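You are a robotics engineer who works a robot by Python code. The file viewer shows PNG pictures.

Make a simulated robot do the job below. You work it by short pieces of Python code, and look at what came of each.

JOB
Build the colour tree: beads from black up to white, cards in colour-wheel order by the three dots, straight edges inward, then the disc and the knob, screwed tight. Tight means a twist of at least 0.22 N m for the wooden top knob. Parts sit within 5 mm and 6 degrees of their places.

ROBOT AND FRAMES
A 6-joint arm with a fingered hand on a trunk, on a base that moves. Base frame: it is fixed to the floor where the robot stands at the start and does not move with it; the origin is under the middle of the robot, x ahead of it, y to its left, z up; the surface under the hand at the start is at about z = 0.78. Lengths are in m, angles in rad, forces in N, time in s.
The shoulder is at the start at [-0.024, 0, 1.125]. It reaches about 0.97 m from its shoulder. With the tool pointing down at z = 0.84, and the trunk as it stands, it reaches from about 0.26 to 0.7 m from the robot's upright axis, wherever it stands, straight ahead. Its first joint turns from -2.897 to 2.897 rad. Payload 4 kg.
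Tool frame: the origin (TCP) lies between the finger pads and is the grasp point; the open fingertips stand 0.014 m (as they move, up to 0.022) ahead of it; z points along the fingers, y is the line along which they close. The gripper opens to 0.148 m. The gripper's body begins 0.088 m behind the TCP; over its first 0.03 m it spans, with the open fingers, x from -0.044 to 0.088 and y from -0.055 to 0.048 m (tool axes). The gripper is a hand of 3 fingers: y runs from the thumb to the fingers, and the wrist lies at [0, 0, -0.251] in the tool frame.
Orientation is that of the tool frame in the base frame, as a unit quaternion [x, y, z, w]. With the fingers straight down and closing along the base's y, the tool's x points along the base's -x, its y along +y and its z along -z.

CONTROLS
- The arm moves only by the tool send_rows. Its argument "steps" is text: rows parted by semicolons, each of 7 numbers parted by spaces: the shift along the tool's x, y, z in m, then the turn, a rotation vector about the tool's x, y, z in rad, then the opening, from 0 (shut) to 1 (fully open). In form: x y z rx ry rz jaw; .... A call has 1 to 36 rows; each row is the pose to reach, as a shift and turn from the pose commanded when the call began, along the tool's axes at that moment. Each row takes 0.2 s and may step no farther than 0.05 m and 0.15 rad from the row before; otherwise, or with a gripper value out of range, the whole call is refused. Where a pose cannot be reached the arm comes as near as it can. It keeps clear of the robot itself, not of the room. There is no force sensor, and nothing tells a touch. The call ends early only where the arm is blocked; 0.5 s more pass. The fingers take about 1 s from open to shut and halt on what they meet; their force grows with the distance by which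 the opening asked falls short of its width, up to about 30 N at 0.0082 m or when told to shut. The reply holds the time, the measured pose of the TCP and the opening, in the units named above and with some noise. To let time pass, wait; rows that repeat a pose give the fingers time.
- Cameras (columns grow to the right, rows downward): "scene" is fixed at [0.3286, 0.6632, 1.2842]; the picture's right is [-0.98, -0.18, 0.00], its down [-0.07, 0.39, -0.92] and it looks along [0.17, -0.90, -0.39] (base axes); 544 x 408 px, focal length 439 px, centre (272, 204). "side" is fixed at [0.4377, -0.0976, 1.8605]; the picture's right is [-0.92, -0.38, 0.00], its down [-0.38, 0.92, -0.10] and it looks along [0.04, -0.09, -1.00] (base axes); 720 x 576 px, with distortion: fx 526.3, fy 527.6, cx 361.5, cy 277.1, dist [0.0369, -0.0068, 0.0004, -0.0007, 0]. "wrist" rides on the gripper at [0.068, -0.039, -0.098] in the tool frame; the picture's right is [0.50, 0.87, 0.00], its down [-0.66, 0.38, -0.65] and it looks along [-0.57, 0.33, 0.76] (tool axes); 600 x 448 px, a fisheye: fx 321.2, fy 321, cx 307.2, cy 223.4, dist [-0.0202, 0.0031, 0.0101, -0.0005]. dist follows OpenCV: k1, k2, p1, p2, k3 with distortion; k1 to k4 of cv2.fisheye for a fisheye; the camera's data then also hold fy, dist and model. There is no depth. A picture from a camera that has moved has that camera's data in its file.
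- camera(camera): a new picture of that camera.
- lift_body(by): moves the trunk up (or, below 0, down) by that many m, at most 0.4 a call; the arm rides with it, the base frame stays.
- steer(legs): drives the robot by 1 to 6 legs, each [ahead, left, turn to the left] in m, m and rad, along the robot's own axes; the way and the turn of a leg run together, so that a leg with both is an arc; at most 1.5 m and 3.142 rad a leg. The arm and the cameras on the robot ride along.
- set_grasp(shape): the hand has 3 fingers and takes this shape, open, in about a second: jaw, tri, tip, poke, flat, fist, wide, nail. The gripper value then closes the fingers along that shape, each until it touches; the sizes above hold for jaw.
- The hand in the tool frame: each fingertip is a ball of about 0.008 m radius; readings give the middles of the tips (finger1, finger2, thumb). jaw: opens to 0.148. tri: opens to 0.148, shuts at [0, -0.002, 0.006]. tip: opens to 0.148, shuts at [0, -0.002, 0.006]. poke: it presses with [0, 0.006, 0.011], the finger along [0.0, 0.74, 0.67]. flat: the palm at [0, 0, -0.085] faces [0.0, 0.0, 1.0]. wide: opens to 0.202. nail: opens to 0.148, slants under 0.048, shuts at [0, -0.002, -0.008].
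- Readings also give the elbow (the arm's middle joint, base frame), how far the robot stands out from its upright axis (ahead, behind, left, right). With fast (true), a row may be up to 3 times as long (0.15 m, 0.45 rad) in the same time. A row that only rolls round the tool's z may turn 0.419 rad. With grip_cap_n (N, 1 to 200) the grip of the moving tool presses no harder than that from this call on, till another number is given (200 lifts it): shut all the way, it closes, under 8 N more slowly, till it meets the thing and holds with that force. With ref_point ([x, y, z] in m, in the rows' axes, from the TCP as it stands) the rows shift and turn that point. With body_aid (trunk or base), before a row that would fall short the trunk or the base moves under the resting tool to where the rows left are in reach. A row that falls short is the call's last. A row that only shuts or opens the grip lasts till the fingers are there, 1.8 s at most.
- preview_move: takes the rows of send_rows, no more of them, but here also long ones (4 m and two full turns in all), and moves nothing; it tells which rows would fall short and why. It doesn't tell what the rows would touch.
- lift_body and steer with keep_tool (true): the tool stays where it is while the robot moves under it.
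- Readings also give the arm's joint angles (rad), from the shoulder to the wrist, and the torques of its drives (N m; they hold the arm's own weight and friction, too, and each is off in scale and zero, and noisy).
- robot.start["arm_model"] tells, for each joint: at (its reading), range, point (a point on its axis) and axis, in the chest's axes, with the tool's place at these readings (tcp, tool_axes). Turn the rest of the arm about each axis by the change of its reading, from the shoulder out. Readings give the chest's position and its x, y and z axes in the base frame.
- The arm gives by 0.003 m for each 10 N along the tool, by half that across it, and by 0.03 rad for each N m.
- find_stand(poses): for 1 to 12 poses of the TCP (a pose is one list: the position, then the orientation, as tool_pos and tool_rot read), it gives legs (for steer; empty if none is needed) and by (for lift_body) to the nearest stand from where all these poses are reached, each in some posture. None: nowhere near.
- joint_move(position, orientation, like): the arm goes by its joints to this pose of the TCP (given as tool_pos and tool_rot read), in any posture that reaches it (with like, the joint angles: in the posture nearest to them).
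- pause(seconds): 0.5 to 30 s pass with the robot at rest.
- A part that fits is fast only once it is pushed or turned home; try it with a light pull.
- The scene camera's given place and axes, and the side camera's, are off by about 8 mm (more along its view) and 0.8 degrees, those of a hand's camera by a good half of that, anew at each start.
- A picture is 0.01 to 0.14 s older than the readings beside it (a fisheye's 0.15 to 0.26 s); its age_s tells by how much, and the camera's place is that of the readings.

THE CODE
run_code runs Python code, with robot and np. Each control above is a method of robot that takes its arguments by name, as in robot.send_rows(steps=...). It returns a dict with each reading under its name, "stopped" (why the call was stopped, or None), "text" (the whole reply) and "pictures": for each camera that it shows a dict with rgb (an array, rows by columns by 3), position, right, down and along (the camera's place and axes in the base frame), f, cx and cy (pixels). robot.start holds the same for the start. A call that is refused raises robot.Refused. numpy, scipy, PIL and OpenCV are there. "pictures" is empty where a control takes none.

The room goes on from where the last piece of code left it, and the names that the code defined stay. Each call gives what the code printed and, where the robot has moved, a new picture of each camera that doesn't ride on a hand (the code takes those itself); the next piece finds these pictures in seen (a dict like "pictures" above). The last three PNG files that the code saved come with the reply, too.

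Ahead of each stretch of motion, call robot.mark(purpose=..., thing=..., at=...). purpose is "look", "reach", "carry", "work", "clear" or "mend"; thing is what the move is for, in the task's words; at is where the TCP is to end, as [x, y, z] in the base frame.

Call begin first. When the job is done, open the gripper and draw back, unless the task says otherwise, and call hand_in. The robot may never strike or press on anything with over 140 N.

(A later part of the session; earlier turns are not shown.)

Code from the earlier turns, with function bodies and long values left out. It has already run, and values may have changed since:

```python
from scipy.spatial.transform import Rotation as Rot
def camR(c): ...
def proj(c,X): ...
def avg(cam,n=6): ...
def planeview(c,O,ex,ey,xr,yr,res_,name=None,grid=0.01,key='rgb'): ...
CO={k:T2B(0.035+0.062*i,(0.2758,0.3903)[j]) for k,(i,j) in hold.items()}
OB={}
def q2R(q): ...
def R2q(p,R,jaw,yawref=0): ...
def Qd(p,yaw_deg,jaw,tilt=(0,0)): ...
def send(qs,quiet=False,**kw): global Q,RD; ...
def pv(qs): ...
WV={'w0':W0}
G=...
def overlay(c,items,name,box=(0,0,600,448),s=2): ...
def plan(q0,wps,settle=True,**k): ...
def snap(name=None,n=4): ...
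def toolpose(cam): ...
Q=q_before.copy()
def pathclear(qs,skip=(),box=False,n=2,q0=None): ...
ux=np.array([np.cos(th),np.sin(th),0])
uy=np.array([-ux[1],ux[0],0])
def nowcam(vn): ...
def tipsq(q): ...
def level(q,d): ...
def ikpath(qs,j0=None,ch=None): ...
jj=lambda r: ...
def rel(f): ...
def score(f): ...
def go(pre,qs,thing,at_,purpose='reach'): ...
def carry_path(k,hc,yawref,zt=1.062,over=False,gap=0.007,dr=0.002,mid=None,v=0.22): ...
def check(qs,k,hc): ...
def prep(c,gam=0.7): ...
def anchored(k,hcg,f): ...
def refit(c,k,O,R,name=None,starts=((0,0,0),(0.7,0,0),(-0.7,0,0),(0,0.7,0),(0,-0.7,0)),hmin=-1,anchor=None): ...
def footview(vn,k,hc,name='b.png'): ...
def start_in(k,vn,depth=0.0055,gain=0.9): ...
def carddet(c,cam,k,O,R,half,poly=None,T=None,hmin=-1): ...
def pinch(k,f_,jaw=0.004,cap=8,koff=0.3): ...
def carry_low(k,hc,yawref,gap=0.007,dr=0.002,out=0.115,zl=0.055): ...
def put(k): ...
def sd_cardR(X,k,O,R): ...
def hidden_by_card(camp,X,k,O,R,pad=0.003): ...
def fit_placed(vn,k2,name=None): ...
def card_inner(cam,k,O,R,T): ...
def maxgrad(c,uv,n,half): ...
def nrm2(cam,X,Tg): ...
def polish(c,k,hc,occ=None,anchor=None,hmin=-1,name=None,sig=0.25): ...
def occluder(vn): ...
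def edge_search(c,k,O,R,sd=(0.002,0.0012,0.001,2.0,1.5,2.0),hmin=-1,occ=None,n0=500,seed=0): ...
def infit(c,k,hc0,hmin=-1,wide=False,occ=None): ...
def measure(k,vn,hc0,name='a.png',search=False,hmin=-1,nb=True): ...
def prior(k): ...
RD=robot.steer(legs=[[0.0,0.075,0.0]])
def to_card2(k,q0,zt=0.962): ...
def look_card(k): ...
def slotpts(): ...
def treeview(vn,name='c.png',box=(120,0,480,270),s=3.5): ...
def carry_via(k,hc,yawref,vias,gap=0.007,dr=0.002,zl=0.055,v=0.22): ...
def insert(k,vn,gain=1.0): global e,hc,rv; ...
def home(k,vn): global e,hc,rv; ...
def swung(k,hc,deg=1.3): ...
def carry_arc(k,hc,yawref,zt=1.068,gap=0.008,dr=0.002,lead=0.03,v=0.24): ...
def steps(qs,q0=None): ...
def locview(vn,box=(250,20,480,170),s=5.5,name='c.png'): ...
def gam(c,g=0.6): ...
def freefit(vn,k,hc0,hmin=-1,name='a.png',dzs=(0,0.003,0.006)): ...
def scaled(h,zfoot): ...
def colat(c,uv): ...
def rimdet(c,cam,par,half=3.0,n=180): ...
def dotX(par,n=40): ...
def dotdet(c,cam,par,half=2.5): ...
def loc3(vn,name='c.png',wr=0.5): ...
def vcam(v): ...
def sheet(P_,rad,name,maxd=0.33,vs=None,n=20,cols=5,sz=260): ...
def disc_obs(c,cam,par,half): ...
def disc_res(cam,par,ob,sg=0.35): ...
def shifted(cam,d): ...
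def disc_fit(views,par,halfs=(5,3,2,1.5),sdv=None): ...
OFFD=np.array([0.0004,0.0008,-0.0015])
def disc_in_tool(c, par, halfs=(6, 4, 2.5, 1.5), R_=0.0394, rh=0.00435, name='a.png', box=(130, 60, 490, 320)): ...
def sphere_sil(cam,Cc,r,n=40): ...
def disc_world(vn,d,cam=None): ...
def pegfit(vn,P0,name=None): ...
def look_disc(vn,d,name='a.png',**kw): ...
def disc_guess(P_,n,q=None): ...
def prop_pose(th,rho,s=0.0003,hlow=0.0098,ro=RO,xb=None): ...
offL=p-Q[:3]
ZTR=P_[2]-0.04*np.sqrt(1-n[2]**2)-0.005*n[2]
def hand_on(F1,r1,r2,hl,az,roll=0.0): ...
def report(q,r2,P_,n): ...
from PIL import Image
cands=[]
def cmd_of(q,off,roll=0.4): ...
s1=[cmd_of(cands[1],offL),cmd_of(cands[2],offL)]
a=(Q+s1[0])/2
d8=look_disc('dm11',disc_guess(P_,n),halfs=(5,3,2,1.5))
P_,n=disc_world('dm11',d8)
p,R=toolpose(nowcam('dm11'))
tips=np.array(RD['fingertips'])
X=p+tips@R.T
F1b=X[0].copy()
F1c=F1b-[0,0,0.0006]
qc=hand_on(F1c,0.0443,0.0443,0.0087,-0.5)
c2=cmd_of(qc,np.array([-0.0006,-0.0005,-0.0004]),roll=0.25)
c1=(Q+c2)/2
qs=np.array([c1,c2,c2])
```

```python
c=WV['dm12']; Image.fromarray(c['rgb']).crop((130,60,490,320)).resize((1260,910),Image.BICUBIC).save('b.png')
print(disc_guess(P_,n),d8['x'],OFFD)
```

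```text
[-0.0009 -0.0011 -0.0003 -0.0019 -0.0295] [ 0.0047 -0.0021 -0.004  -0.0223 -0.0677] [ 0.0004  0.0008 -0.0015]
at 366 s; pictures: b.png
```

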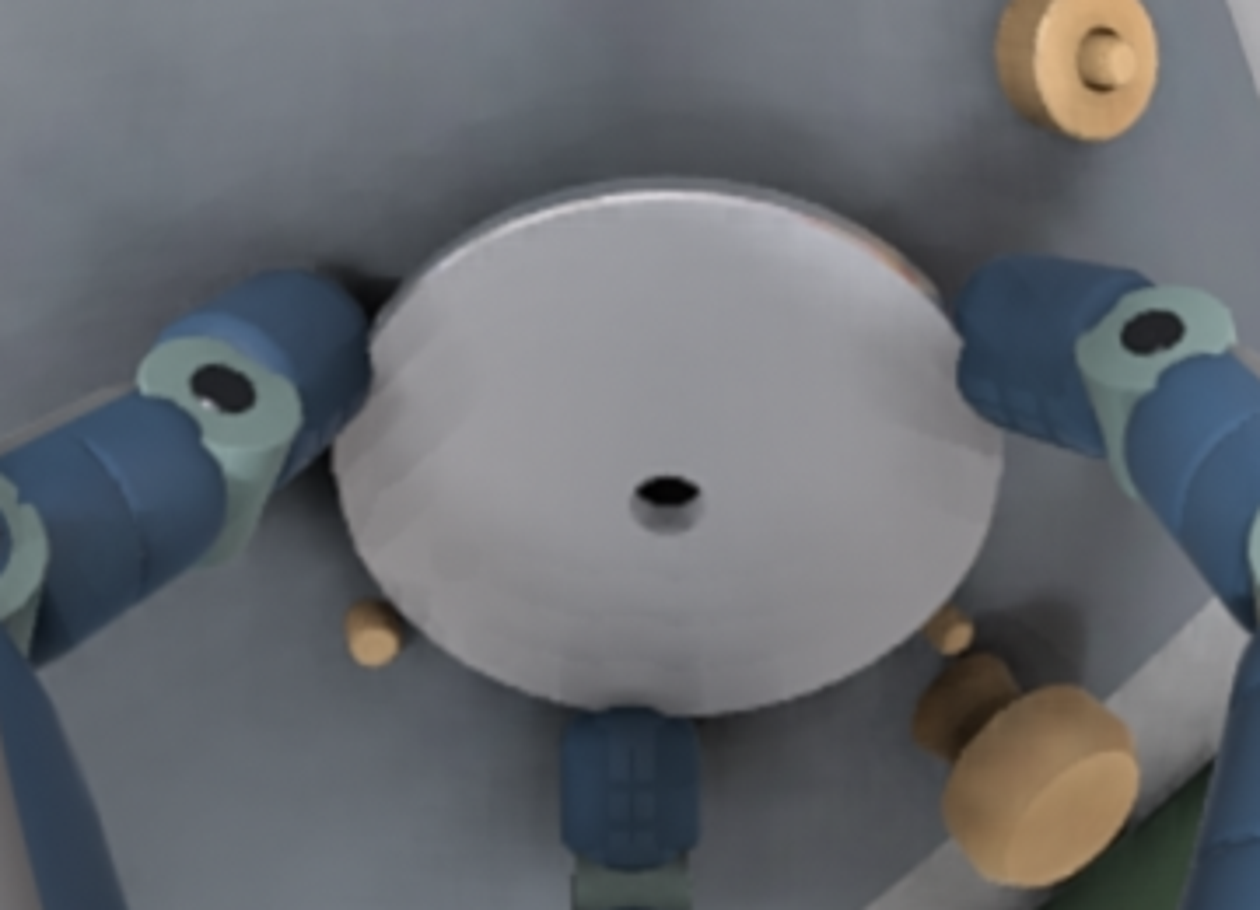

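```python
d9=disc_in_tool(WV['dm12'],[0.0022,-0.0012,-0.003,-0.01,-0.03],halfs=(6,4,2.5,1.5)); P_,n=disc_world('dm12',d9)
print(RD['fingertips'])
```

```text
top centre [3.19 1.88 2.96] normal [-0.0633 -0.0031 -0.998 ] top edge z at f1,f2,th [0.9 5.3 3.3] sd [0.12 0.1  0.14 3.12 3.34] (34, 13) 0.35
dm12 disc top centre [ 0.6558 -0.1825  0.8112] tilt 25.74 high az 3.4 tool-cmd [-1.2  0.4  0.4]
[[0.0404, 0.0238, 0.0062], [-0.0374, 0.0207, 0.0053], [0.0005, -0.0427, 0.0046]]
at 366 s; pictures: a.png
```

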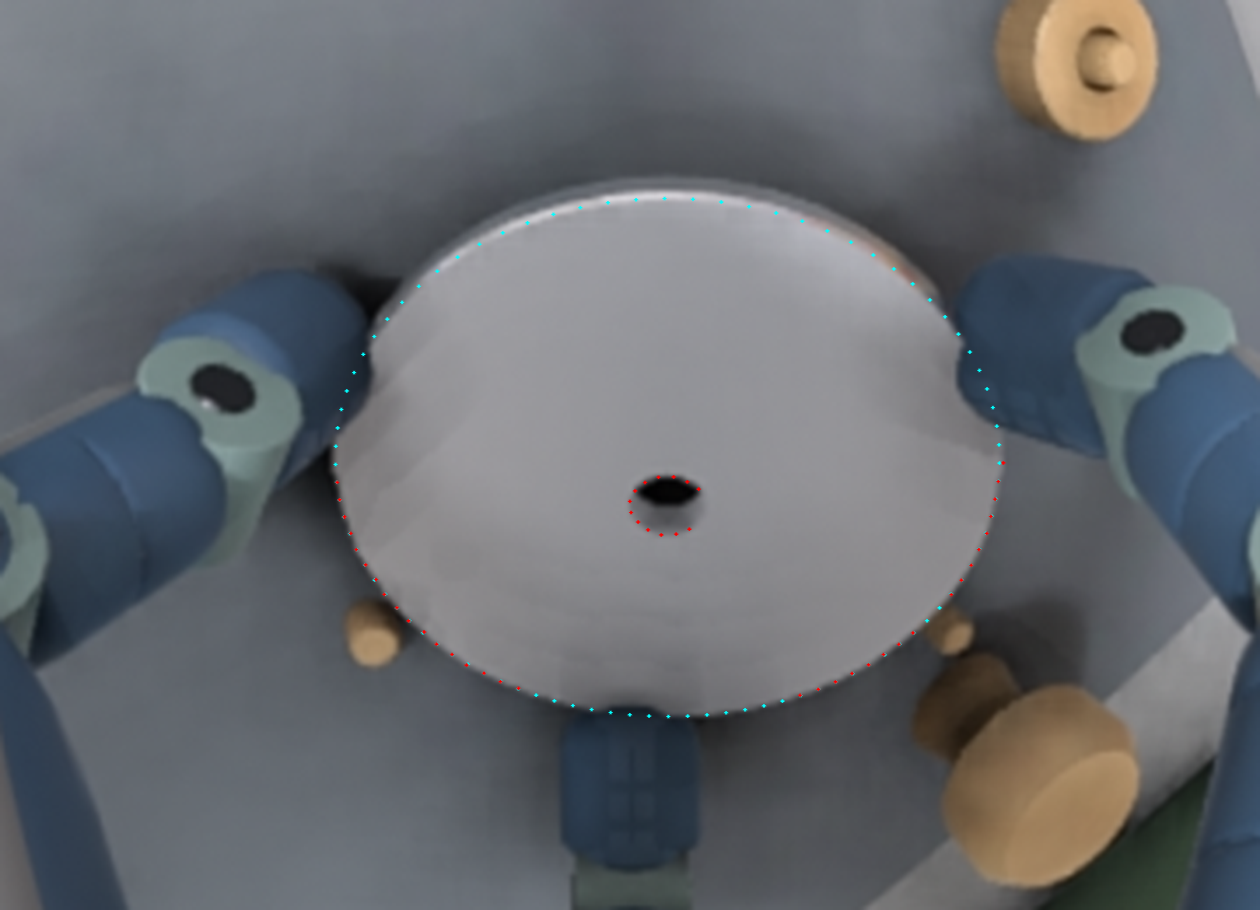

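```python
def lev_disc(yaw_deg,d,jaw):
    q=Qd([0,0,0],yaw_deg,jaw); return level(q,dict(ax=-d['n']))
JD=Q[6]
ql=lev_disc(-150.5,d9,JD); print(np.degrees(ql[3:6]))
q1=Q.copy(); q1[:3]+=[0.001,0,0.018]; q1[4:6]=0.55*Q[4:6]+0.45*ql[4:6]
qs=plan(Q,[q1],v=0.08,w=0.4,settle=False); print(len(qs),steps(qs),pv(qs))
robot.mark(purpose='carry',thing='disc',at=[0.293,-0.322,0.935])
send(qs)
d10=look_disc('dc1',d9['x'],halfs=(5,3,2,1.5))
```

```text
[-150.5      -1.6332    3.2464]
4 (np.float64(0.005770866538162052), np.float64(0.06576871168938583)) every row is in reach
t=367.2 pos=[ 0.6524 -0.182   0.8282] yaw=-150.4 tilt=[ -1.  -11.1] err_mm=[-1.1  0.8 -1.9] w=0.0685 stop=None
   tips [[0.0392, 0.0231, 0.0056], [-0.0351, 0.0202, 0.0059], [-0.0001, -0.0419, 0.0059]] j [0.234, 0.827, 0.0, 1.47, 0.11, 0.525, 0.74] tq [1.19, -23.26, -0.86, -6.74, 0.22, -0.13, 0.12]
top centre [-1.97  3.55  5.43] normal [-0.1525  0.0749 -0.9855] top edge z at f1,f2,th [ 1.  11.7  1.8] sd [0.11 0.08 0.13 2.7  2.74] (40, 16) 0.33
dc1 disc top centre [ 0.6534 -0.1862  0.8229] tilt 17.96 high az 23.3 tool-cmd [-1.2  0.8 -2. ]
at 367 s; pictures: scene, side, a.png
```

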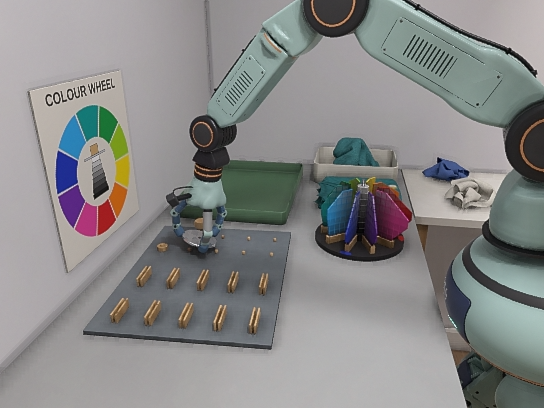

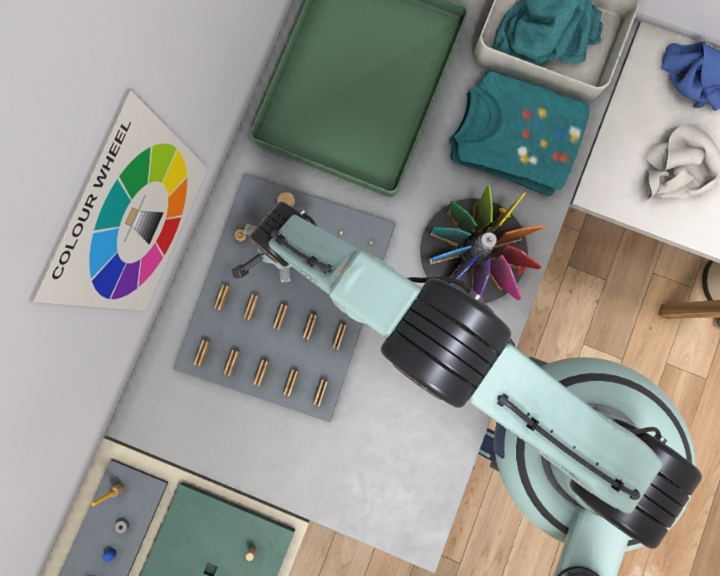

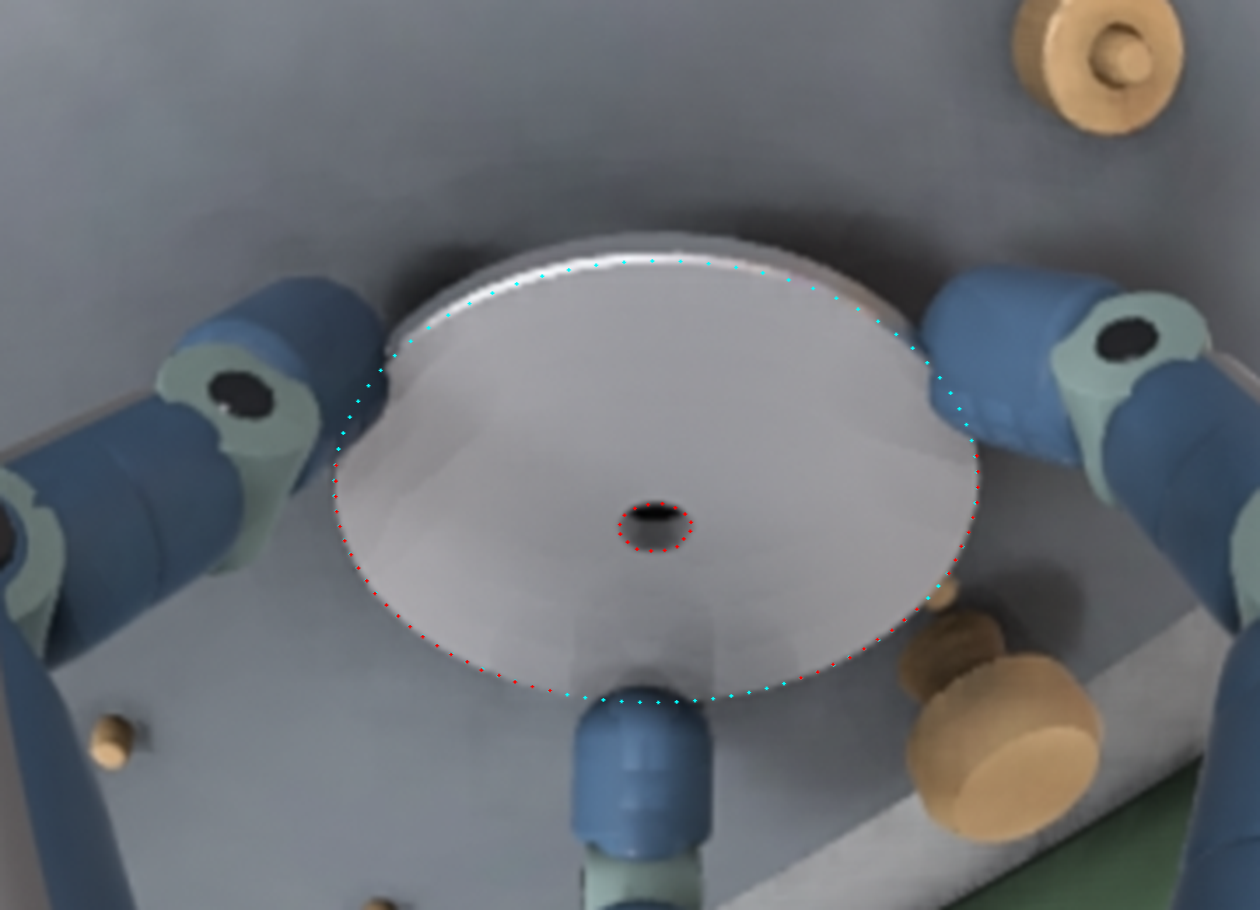

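```python
r=robot.camera(camera='wrist'); print({k:r[k] for k in r if k not in('pictures','text')})
for _ in range(6): robot.camera(camera='wrist')
c=snap('dc2',n=6); Image.fromarray(c['rgb']).crop((130,60,490,320)).resize((1260,910),Image.BICUBIC).save('b.png')
try: d11=disc_in_tool(c,d10['x'],halfs=(4,2.5,1.5)); disc_world('dc2',d11)
except Exception as e: print(e)
s=avg('scene'); im=s['rgb'] if isinstance(s,dict) else s
Image.fromarray(np.asarray(im).astype(np.uint8)).crop((150,190,250,270)).resize((1000,800),Image.BICUBIC).save('c.png')
```

```text
{'stopped': None, 'taken': ''}
top centre [-1.96  3.56  5.42] normal [-0.1528  0.0755 -0.9854] top edge z at f1,f2,th [ 1.  11.7  1.8] sd [0.11 0.08 0.12 2.86 2.76] (39, 15) 0.34
dc2 disc top centre [ 0.6534 -0.1862  0.8229] tilt 17.97 high az 23.5 tool-cmd [-1.2  0.8 -2. ]
at 367 s; pictures: b.png, a.png, c.png
```

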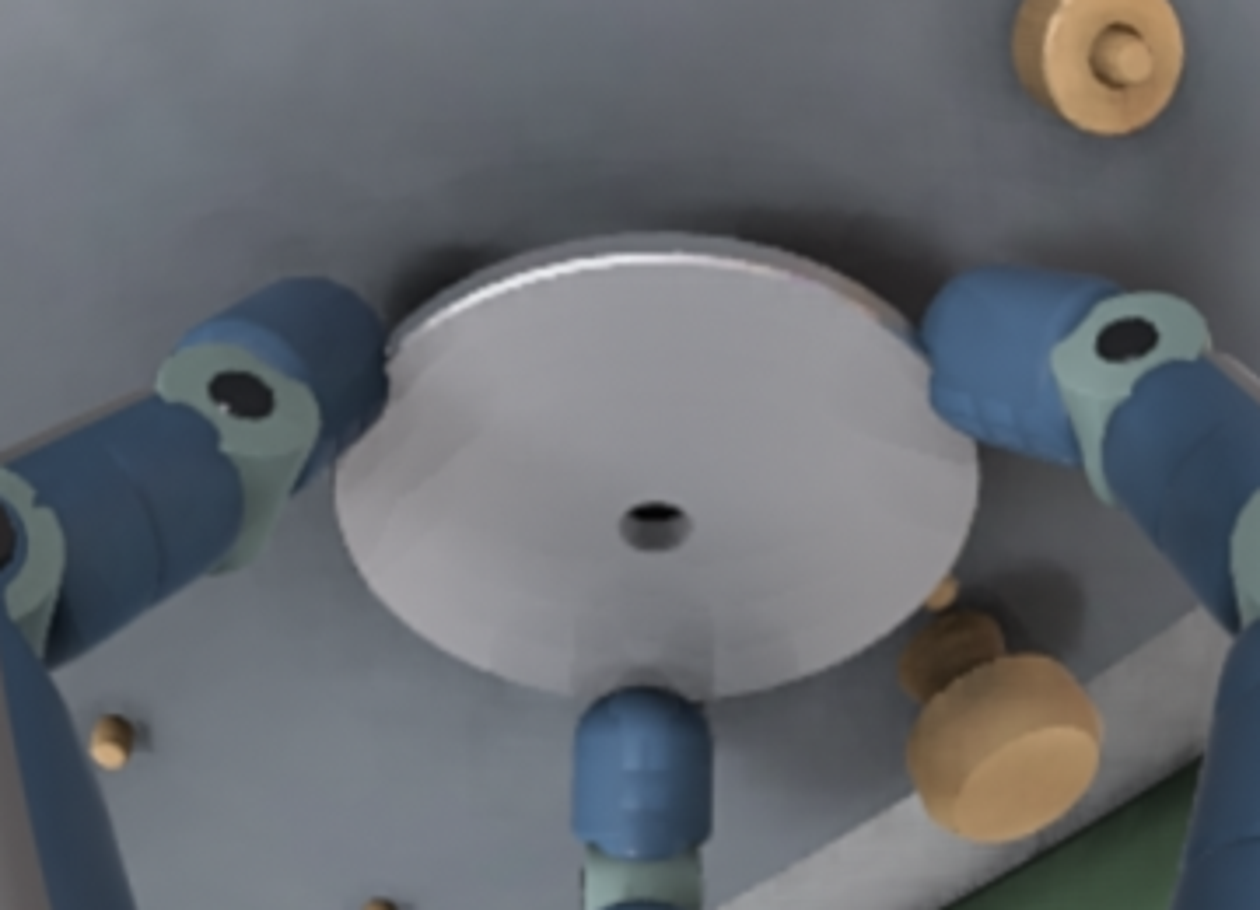

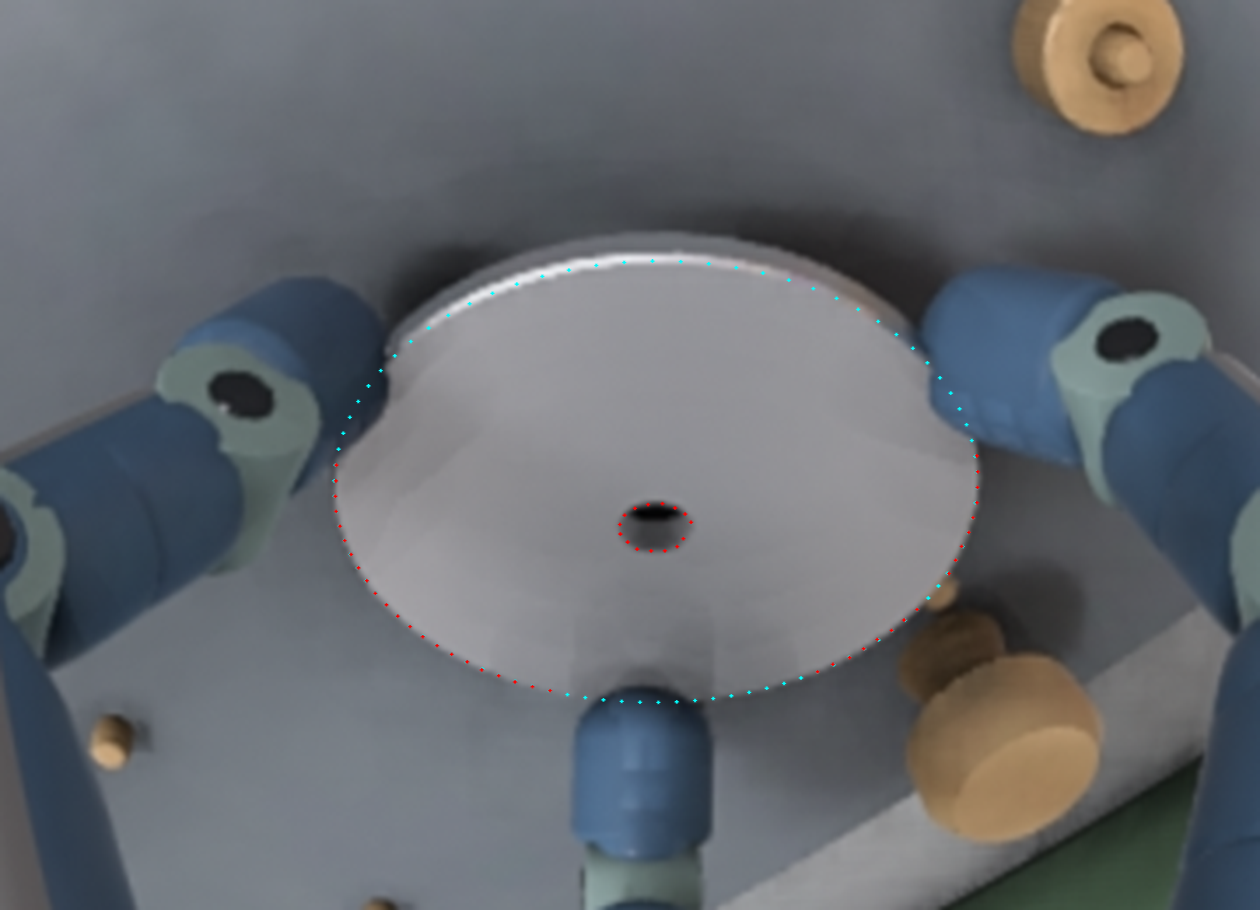

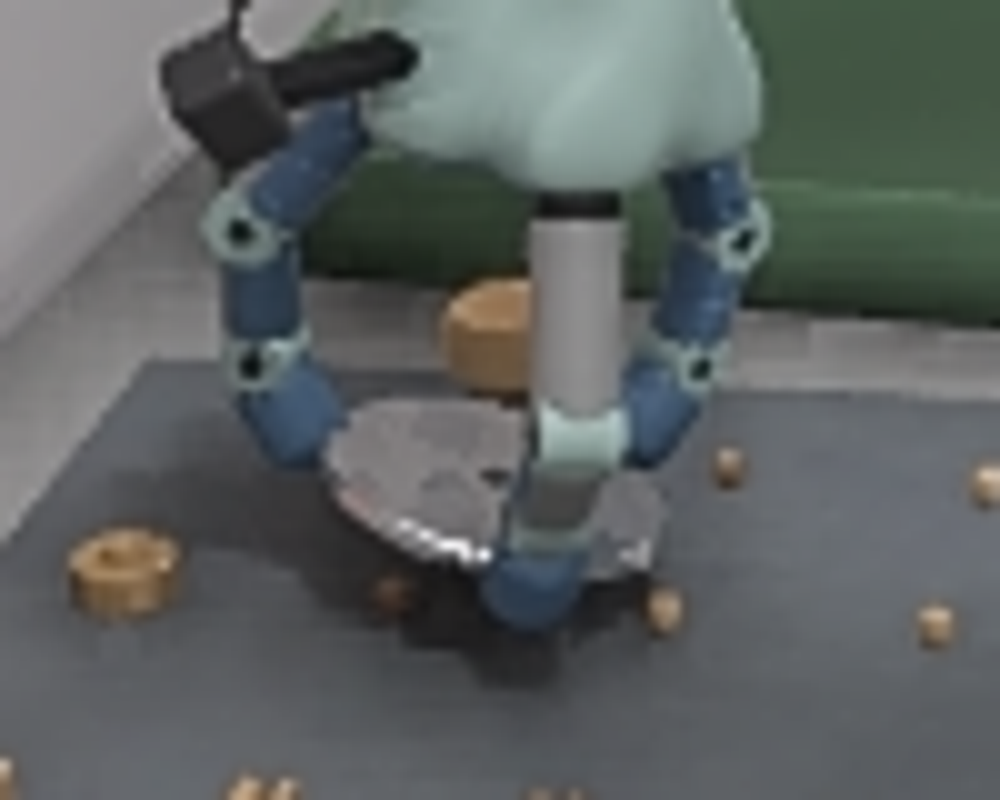

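```python
for k in OB:
    if k.startswith('h_') or k.startswith('peg') or k in('knob','stand','disc'): 
        v=OB[k]; print(k, v if not hasattr(v,'shape') or v.size<20 else (v.shape,v.min(0).round(4),v.max(0).round(4)))
print([k for k in G if k.startswith('h') or k.startswith('H')][:60])
print(G['trth'],G['ztr'],G['rdisc'],G['zd'])
```

```text
h_orange <function <lambda> at 0x7f433537fec0>
h_lime <function <lambda> at 0x7f433537fd80>
h_pink <function <lambda> at 0x7f433537f600>
h_blue <function <lambda> at 0x7f433537f6a0>
h_teal <function <lambda> at 0x7f433537f560>
h_sky <function <lambda> at 0x7f433537f7e0>
h_purple <function <lambda> at 0x7f433537f2e0>
h_green <function <lambda> at 0x7f433537f1a0>
h_red <function <lambda> at 0x7f433537f420>
h_yellow <function <lambda> at 0x7f433537ef20>
peg0 <function sync.<locals>.<lambda> at 0x7f433518bce0>
peg1 <function sync.<locals>.<lambda> at 0x7f433514e3e0>
peg2 <function sync.<locals>.<lambda> at 0x7f433514e340>
peg3 <function sync.<locals>.<lambda> at 0x7f433514c680>
peg4 <function sync.<locals>.<lambda> at 0x7f433514f9c0>
peg5 <function sync.<locals>.<lambda> at 0x7f433514ee80>
peg6 <function sync.<locals>.<lambda> at 0x7f433514f880>
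stand <function sync.<locals>.<lambda> at 0x7f433514efc0>
disc <function sync.<locals>.<lambda> at 0x7f433514e7a0>
knob <function sync.<locals>.<lambda> at 0x7f433514f560>
['hex', 'hey', 'hez', 'hea', 'heb', 'hec']
0.0645771823237902 0.7866 0.04 0.795
at 367 s; pictures: none, as the robot has not moved
```

```python
print({k:v.round(4) for k,v in CO.items()},ux,uy)
print(list(WV.keys())[-40:])
def hbox(k,z,w=0.006,l=0.052):
    o=np.r_[CO[k][:2],z]; c=[o-ux*w,o+ux*w,o+ux*w+uy*l,o-ux*w+uy*l,o-ux*w]
    return np.vstack([np.linspace(a,b,8) for a,b in zip(c[:-1],c[1:])])
c=WV['dh']; cam=nowcam('dh')
overlay({'rgb':gam(c)},[(proj(cam,hbox(k,0.807)),(0,255,255)) for k in CO],'a.png',(0,0,600,448),2.2)
c=WV['dc2']; cam=nowcam('dc2')
overlay({'rgb':gam(c)},[(proj(cam,hbox(k,0.807)),(0,255,255)) for k in CO],'b.png',(0,0,600,448),2.2)
```

```text
{'orange': array([ 0.4785, -0.0323,  0.7895]), 'lime': array([ 0.5407, -0.0281,  0.7895]), 'pink': array([ 0.6028, -0.0239,  0.7895]), 'blue': array([ 0.665 , -0.0198,  0.7895]), 'teal': array([ 0.7271, -0.0156,  0.7895]), 'sky': array([0.4708, 0.0825, 0.7895]), 'purple': array([0.533 , 0.0867, 0.7895]), 'green': array([0.5951, 0.0909, 0.7895]), 'red': array([0.6573, 0.095 , 0.7895]), 'yellow': array([0.7194, 0.0992, 0.7895])} [0.9977 0.0677 0.    ] [-0.0677  0.9977  0.    ]
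['pinkz', 'redh', 'redg', 'redu', 'redv', 'redx', 'redw', 'redz', 'orangeh', 'orangeg', 'orangeu', 'orangev', 'orangex', 'orangew', 'orangez', 'yellowh', 'yellowg', 'yellowu', 'yellowv', 'yellowx', 'yelloww', 'yellowz', 'dh', 'dg', 'dc', 'dc2', 'dm1', 'dm2', 'dm3', 'dm4', 'dm5', 'dm6', 'dm7', 'dm7b', 'dm8', 'dm9', 'dm10', 'dm11', 'dm12', 'dc1']
at 367 s; pictures: a.png, b.png
```

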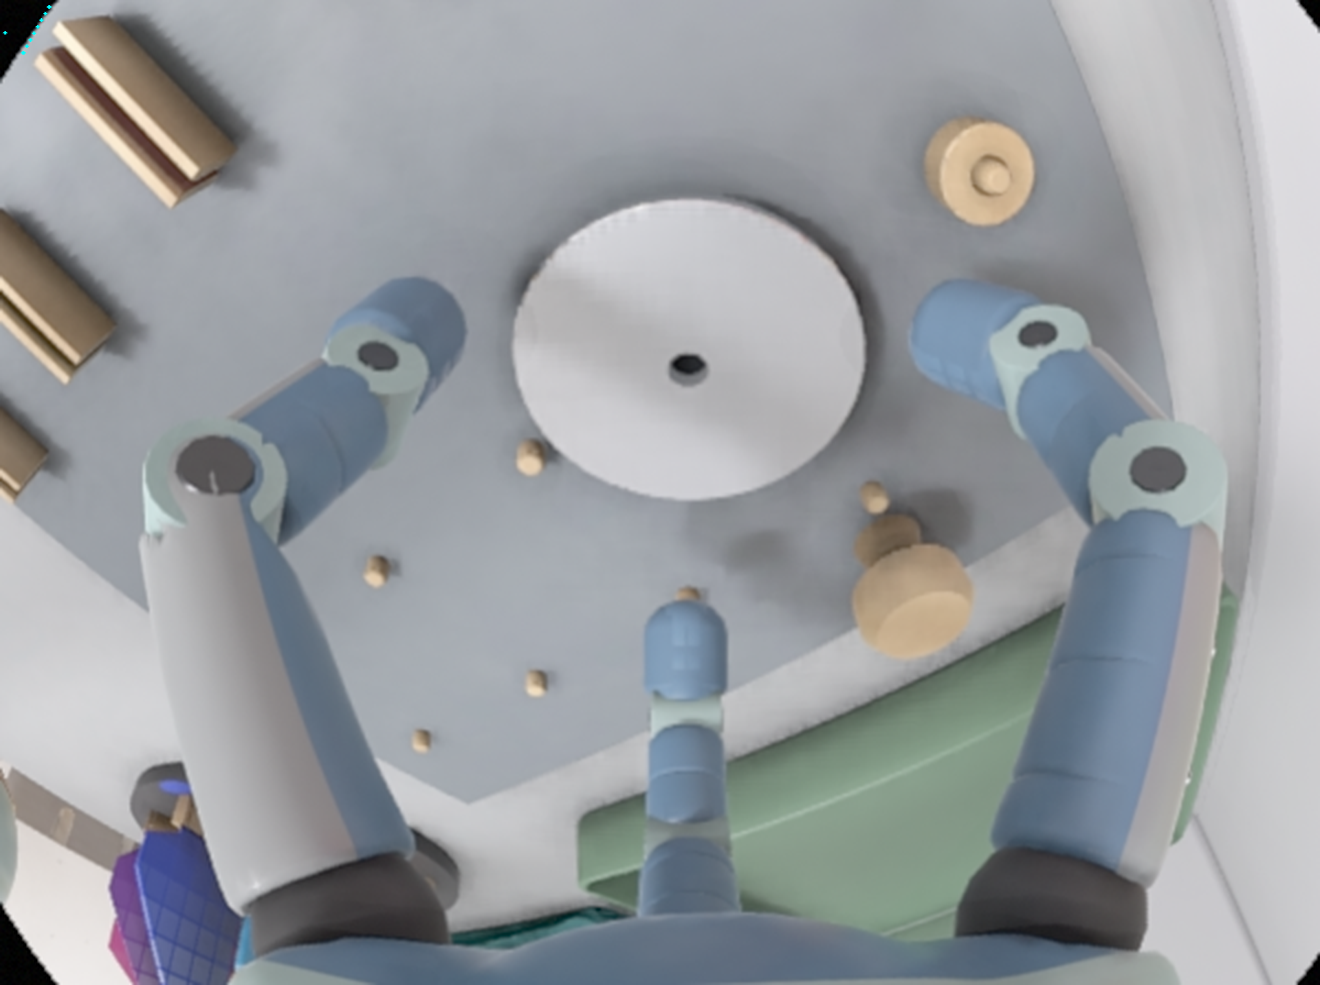

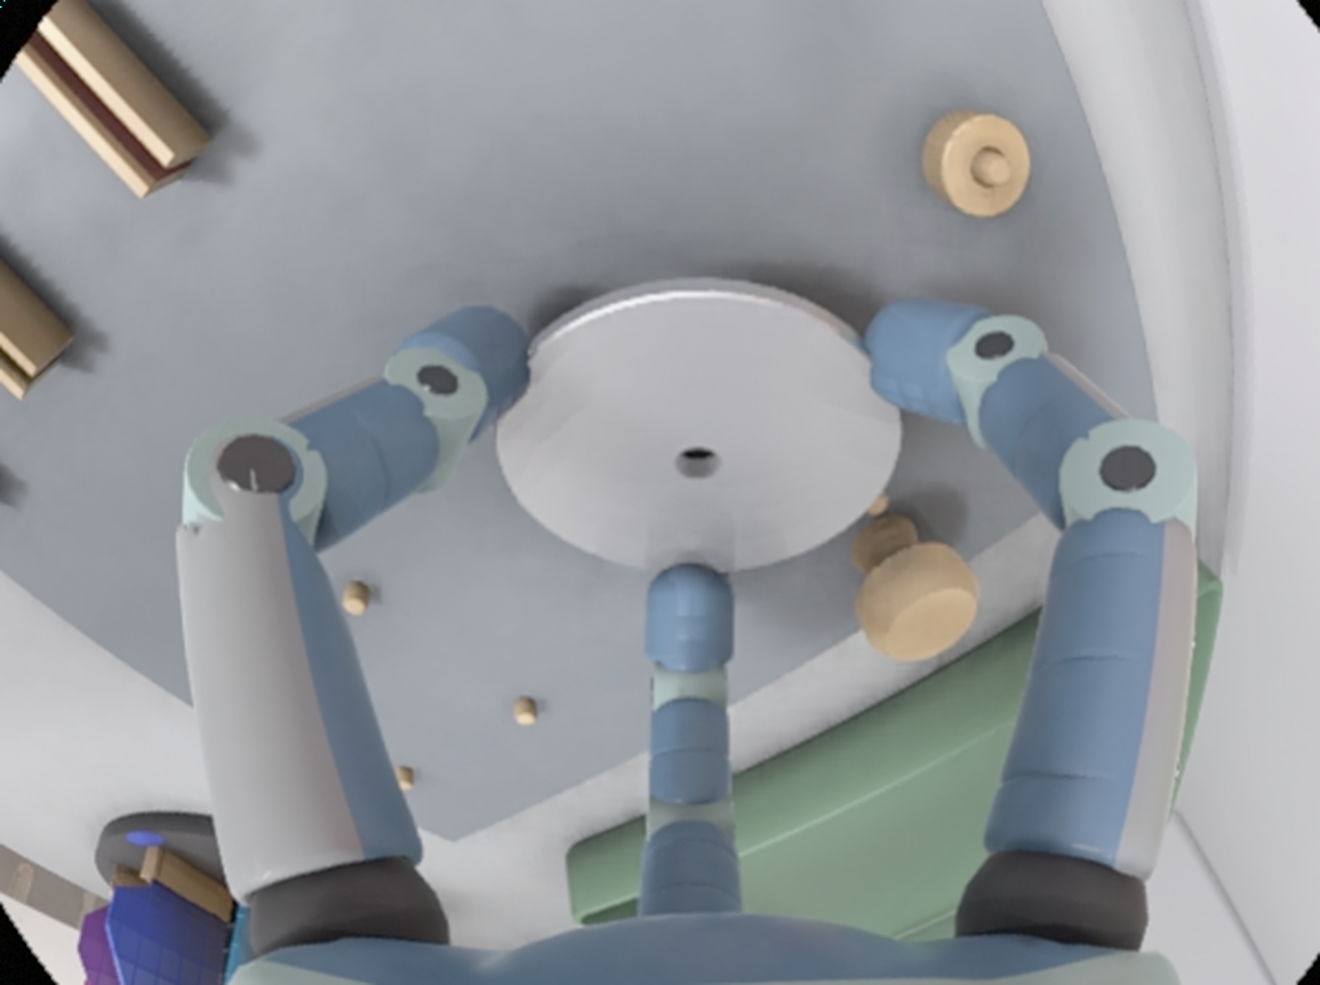

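```python
ims=[]
O_=np.r_[CO['pink'][:2],0.807]
for v in ('dh','dc2','orangeh'):
    c=WV[v]; cam=dict(nowcam(v)); cam['rgb']=gam(c)
    ims.append(planeview(cam,O_,ux,uy,(-0.09,0.08),(-0.075,0.015),0.00015))
Image.fromarray(np.vstack(ims)).save('a.png')
```

```text
at 367 s; pictures: a.png
```

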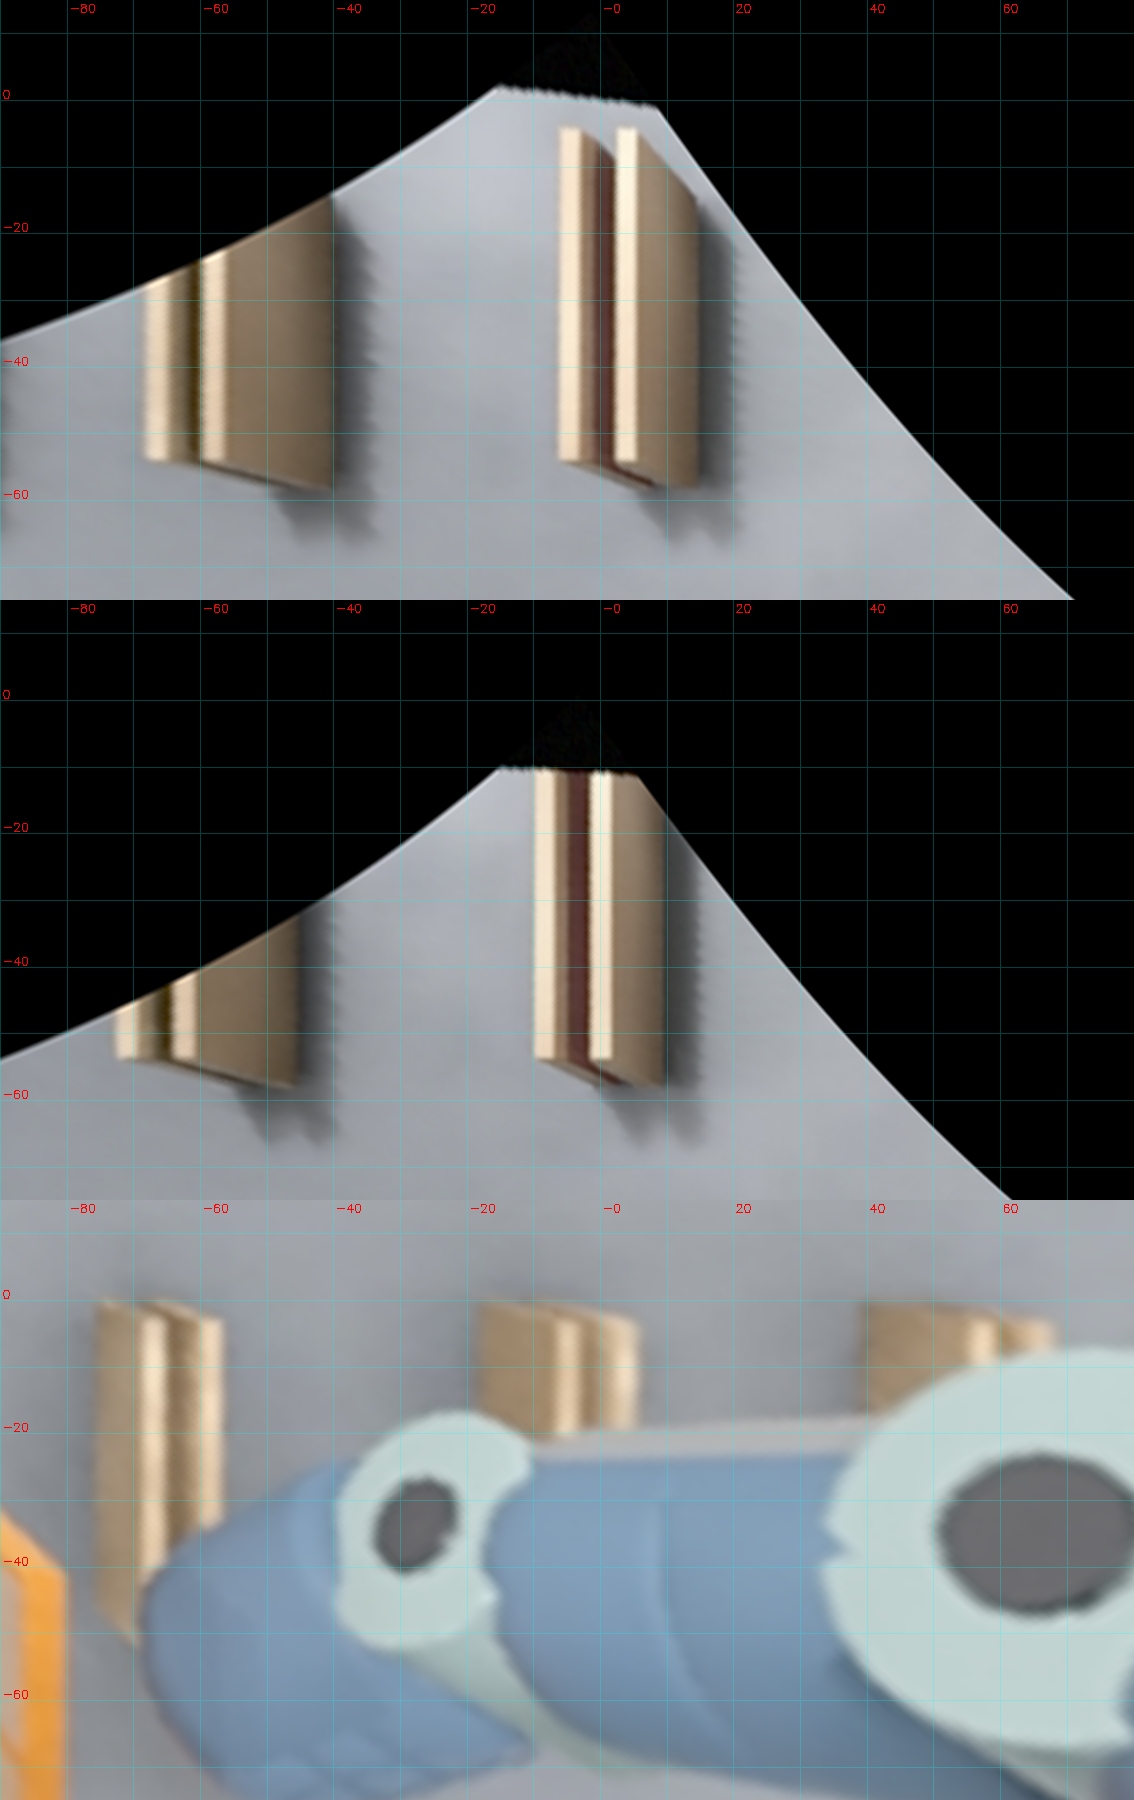

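```python
c=WV['dc2']; print((c['raw']['position']-c['position'])*1000, np.degrees(Rot.from_matrix(camR(c['raw']).T@camR(c)).as_rotvec()))
ims=[]
for v in ('dh','dm5','dm9','dc2'):
    c=WV[v]; cam=dict(nowcam(v)); cam['rgb']=gam(c)
    ims.append(planeview(cam,[0,0,0.797],[1,0,0],[0,1,0],(0.53,0.78),(-0.30,-0.05),0.0003))
Image.fromarray(np.vstack([np.hstack(ims[:2]),np.hstack(ims[2:])])).save('a.png')
```

```text
[ 0.028   0.0184 -0.2496] [-0.0533  0.0147 -0.0753]
at 367 s; pictures: a.png
```

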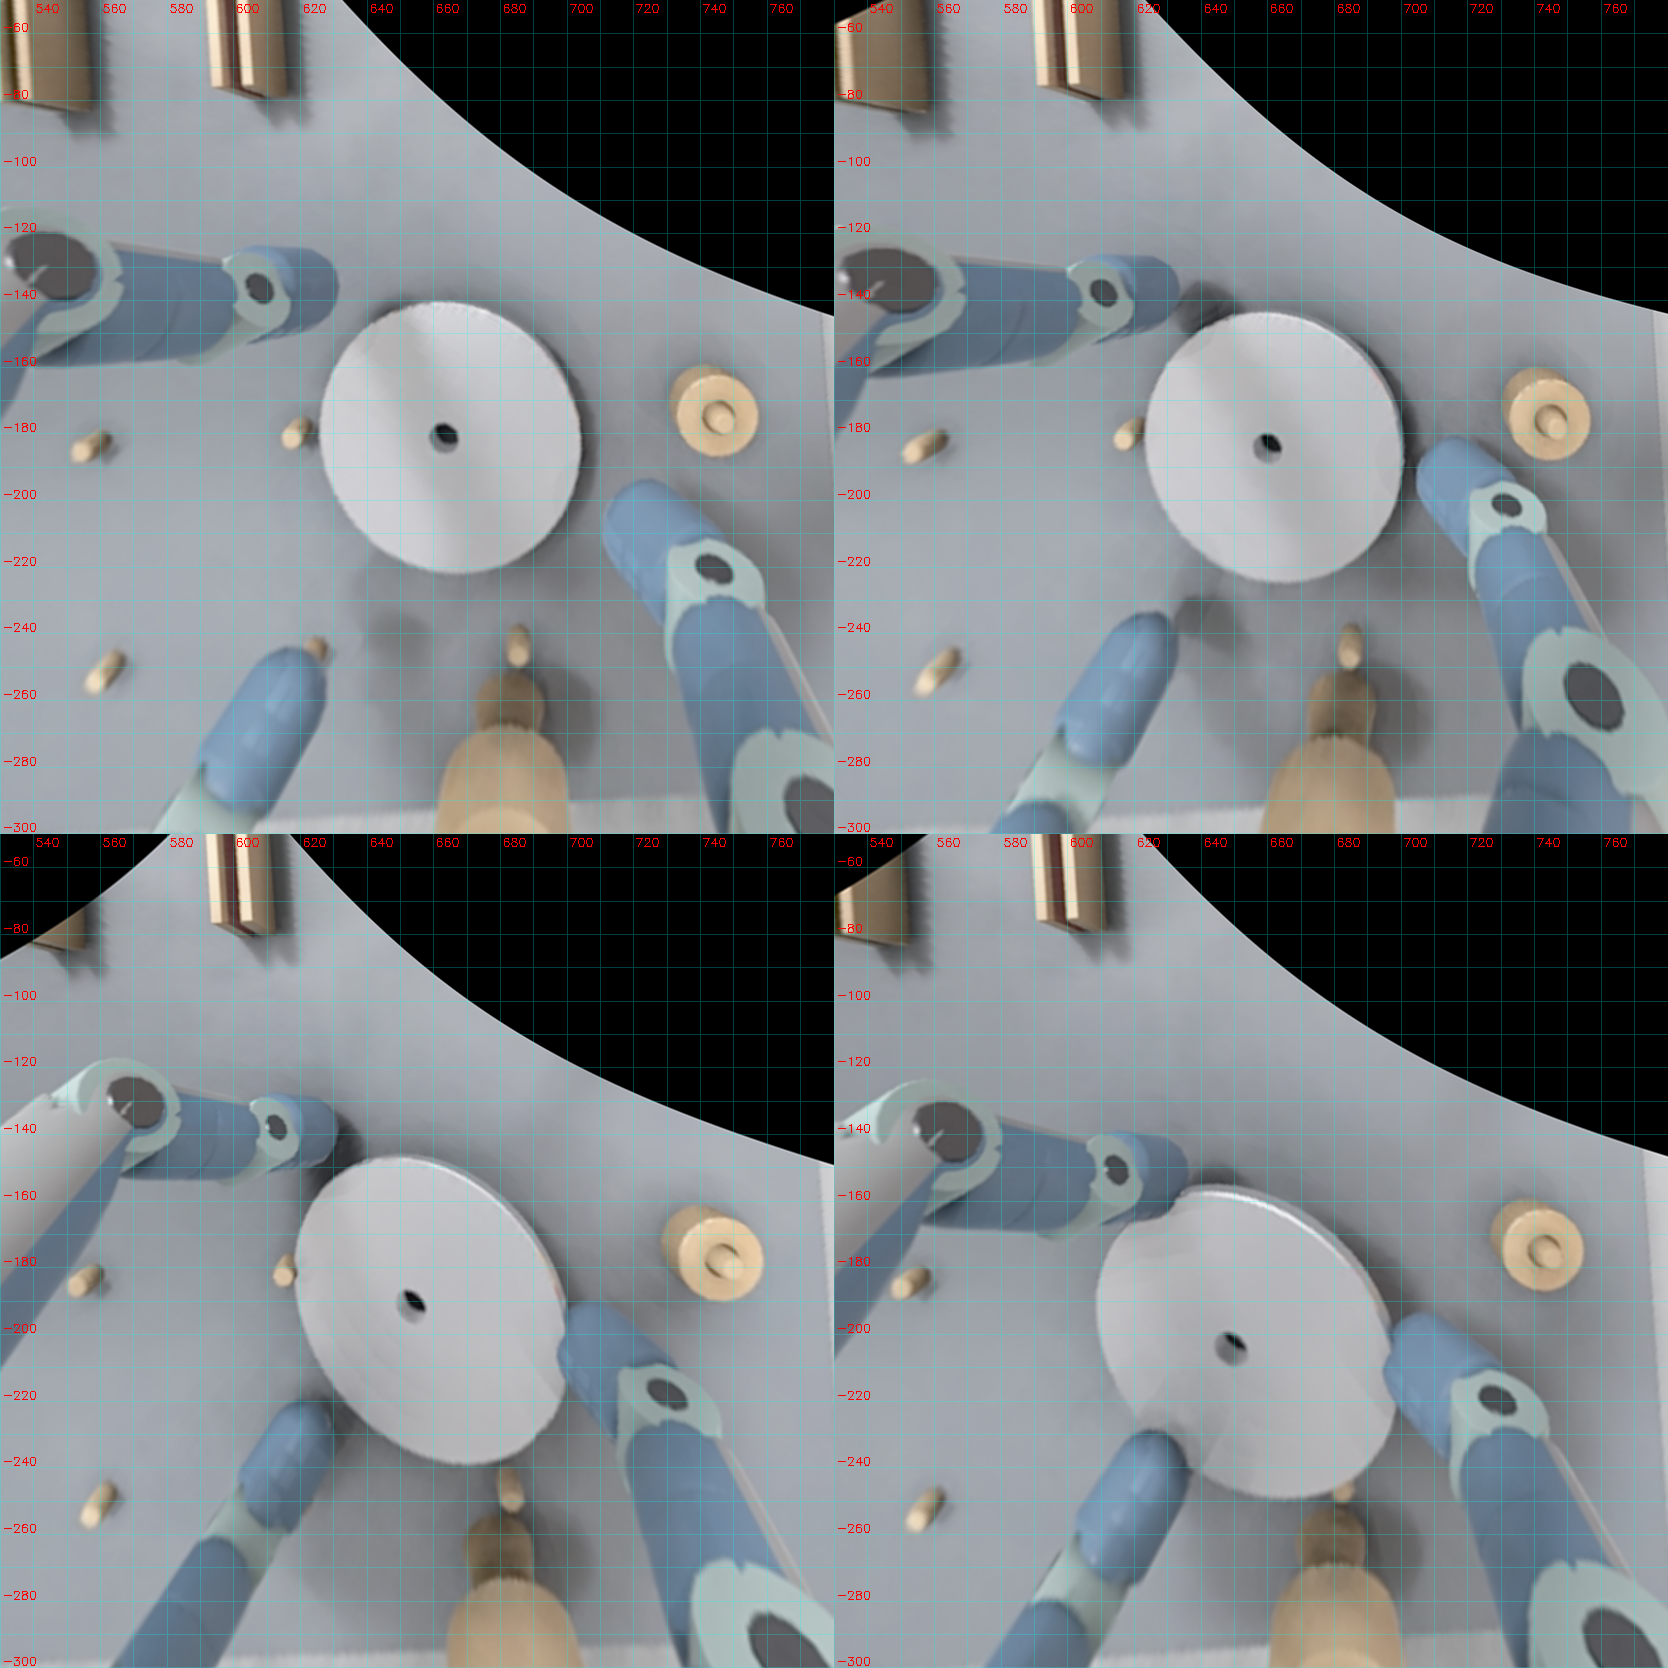

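```python
HZ=0.8075
HC=np.r_[((CO['pink']+CO['lime'])/2-0.002*ux-0.045*uy)[:2],HZ+0.005]
def disc_pose(d,Pw,yaw,off,jaw=None):
    q=lev_disc(yaw,d,Q[6] if jaw is None else jaw); q[:3]=np.asarray(Pw)-q2R(q)@d['P']-off; return q
off=np.array([-0.0003,0.0005,-0.001])
qa=disc_pose(d11,HC+[0,0,0.011],-176.2,off); print(qa,np.degrees(qa[3:6]),HC)
qm=Q*0.6+qa*0.4; qm[2]=Q[2]+0.006; qm[6]=Q[6]
qs=plan(Q,[qm,qa],v=0.07,w=0.25,acc=0.10,blend=0.03); print(len(qs),steps(qs),pv(qs))
for q in qs[::2]:
    Rq=q2R(q); Pw=q[:3]+Rq@d11['P']; nw=Rq@d11['n']; print(Pw.round(4),np.degrees(np.arccos(min(1,nw[2]))).round(1),(tipsq(q)[:,2]-0.009).round(4))
print(pathclear(qs,skip=('disc',)))
print(ikpath(qs[::3],np.array(RD['joint angles'])).round(2))
```

```text
[ 0.5756 -0.0674  0.8293 -3.0753 -0.0859  0.1482  0.4568] [-176.2      -4.921     8.4915] [ 0.5728 -0.071   0.8125]
16 (np.float64(0.011560419264998569), np.float64(0.046471185631498844)) every row is in reach
[ 0.6529 -0.1846  0.8252] 17.8 [0.8243 0.813  0.8123]
[ 0.6441 -0.1722  0.8268] 15.9 [0.8244 0.8154 0.8146]
[ 0.6306 -0.1532  0.8289] 13.0 [0.8243 0.8189 0.8174]
[ 0.6172 -0.1341  0.8295] 10.1 [0.8227 0.8211 0.8184]
[ 0.6037 -0.115   0.8284] 7.1 [0.8195 0.8219 0.8174]
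[ 0.5902 -0.0959  0.8267] 4.0 [0.8158 0.822  0.8153]
[ 0.5783 -0.0789  0.8251] 1.2 [0.8127 0.8223 0.8132]
[ 0.5732 -0.0716  0.8245] 0.0 [0.8114 0.8225 0.8122]
[(5.6, 'h_pink', 'f1'), (14.6, 'h_lime', 'f2'), (18.2, 'peg3', 'f2'), (28.9, 'peg5', 'f2')]
[[ 0.23  0.82  0.    1.47  0.11  0.54  0.75  0.  ]
 [ 0.19  0.8   0.    1.49  0.04  0.59  0.94  0.  ]
 [ 0.13  0.79  0.    1.51 -0.04  0.67  1.16  0.  ]
 [ 0.07  0.79  0.    1.51 -0.09  0.75  1.36  0.  ]
 [ 0.02  0.8   0.    1.51 -0.11  0.83  1.54  0.  ]
 [ 0.01  0.8   0.    1.51 -0.11  0.85  1.58  0.  ]]
at 367 s; pictures: scene, side
```

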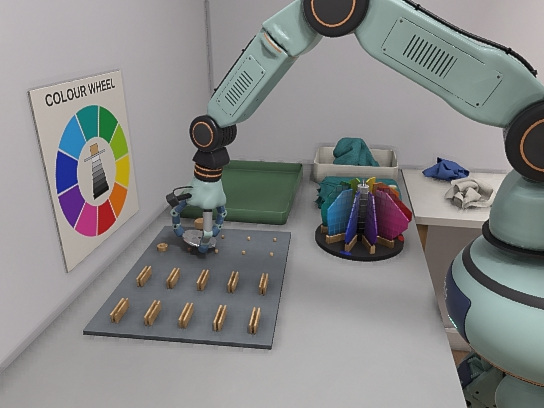

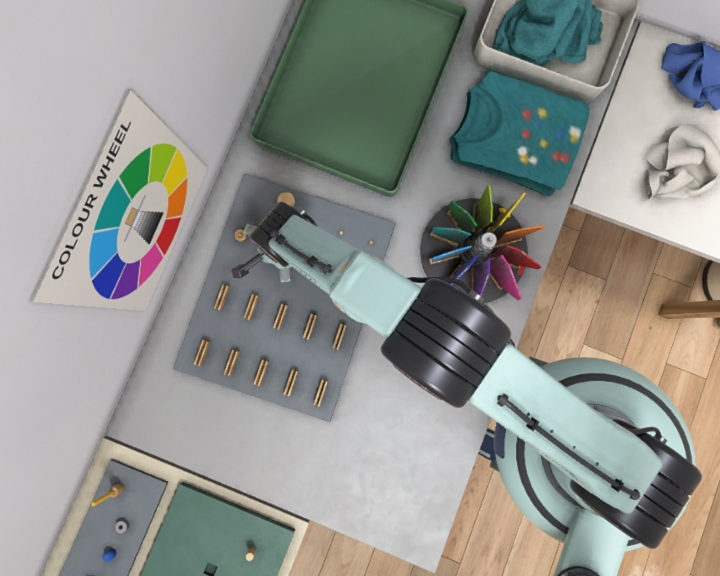

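```python
robot.mark(purpose='mend',thing='disc',at=[0.575,-0.067,0.818])
send(qs)
try: d12=look_disc('dc3',d11['x'],halfs=(5,3,2,1.5))
except Exception as e: print(e)
c=WV['dc3']; Image.fromarray(gam(c)).resize((1200,896),Image.BICUBIC).save('b.png')
```

```text
t=370.7 pos=[ 0.575  -0.0668  0.827 ] yaw=-176.3 tilt=[-5.2  8.4] err_mm=[-0.6  0.6 -2.3] w=0.0687 stop=None
   tips [[0.0383, 0.0231, 0.0064], [-0.0361, 0.021, 0.0065], [-0.0004, -0.0412, 0.0065]] j [0.003, 0.805, 0.0, 1.511, -0.12, 0.845, 1.59] tq [1.09, -22.0, -0.68, -6.15, 0.24, 0.3, 0.03]
top centre [-2.16  3.1   5.59] normal [-0.1423  0.0741 -0.987 ] top edge z at f1,f2,th [ 1.6 11.5  2. ] sd [0.1  0.08 0.12 2.42 2.64] (43, 16) 0.26
dc3 disc top centre [ 0.5722 -0.0704  0.822 ] tilt 0.71 high az -140.2 tool-cmd [-0.7  0.7 -2.3]
at 371 s; pictures: scene, side, a.png, b.png
```

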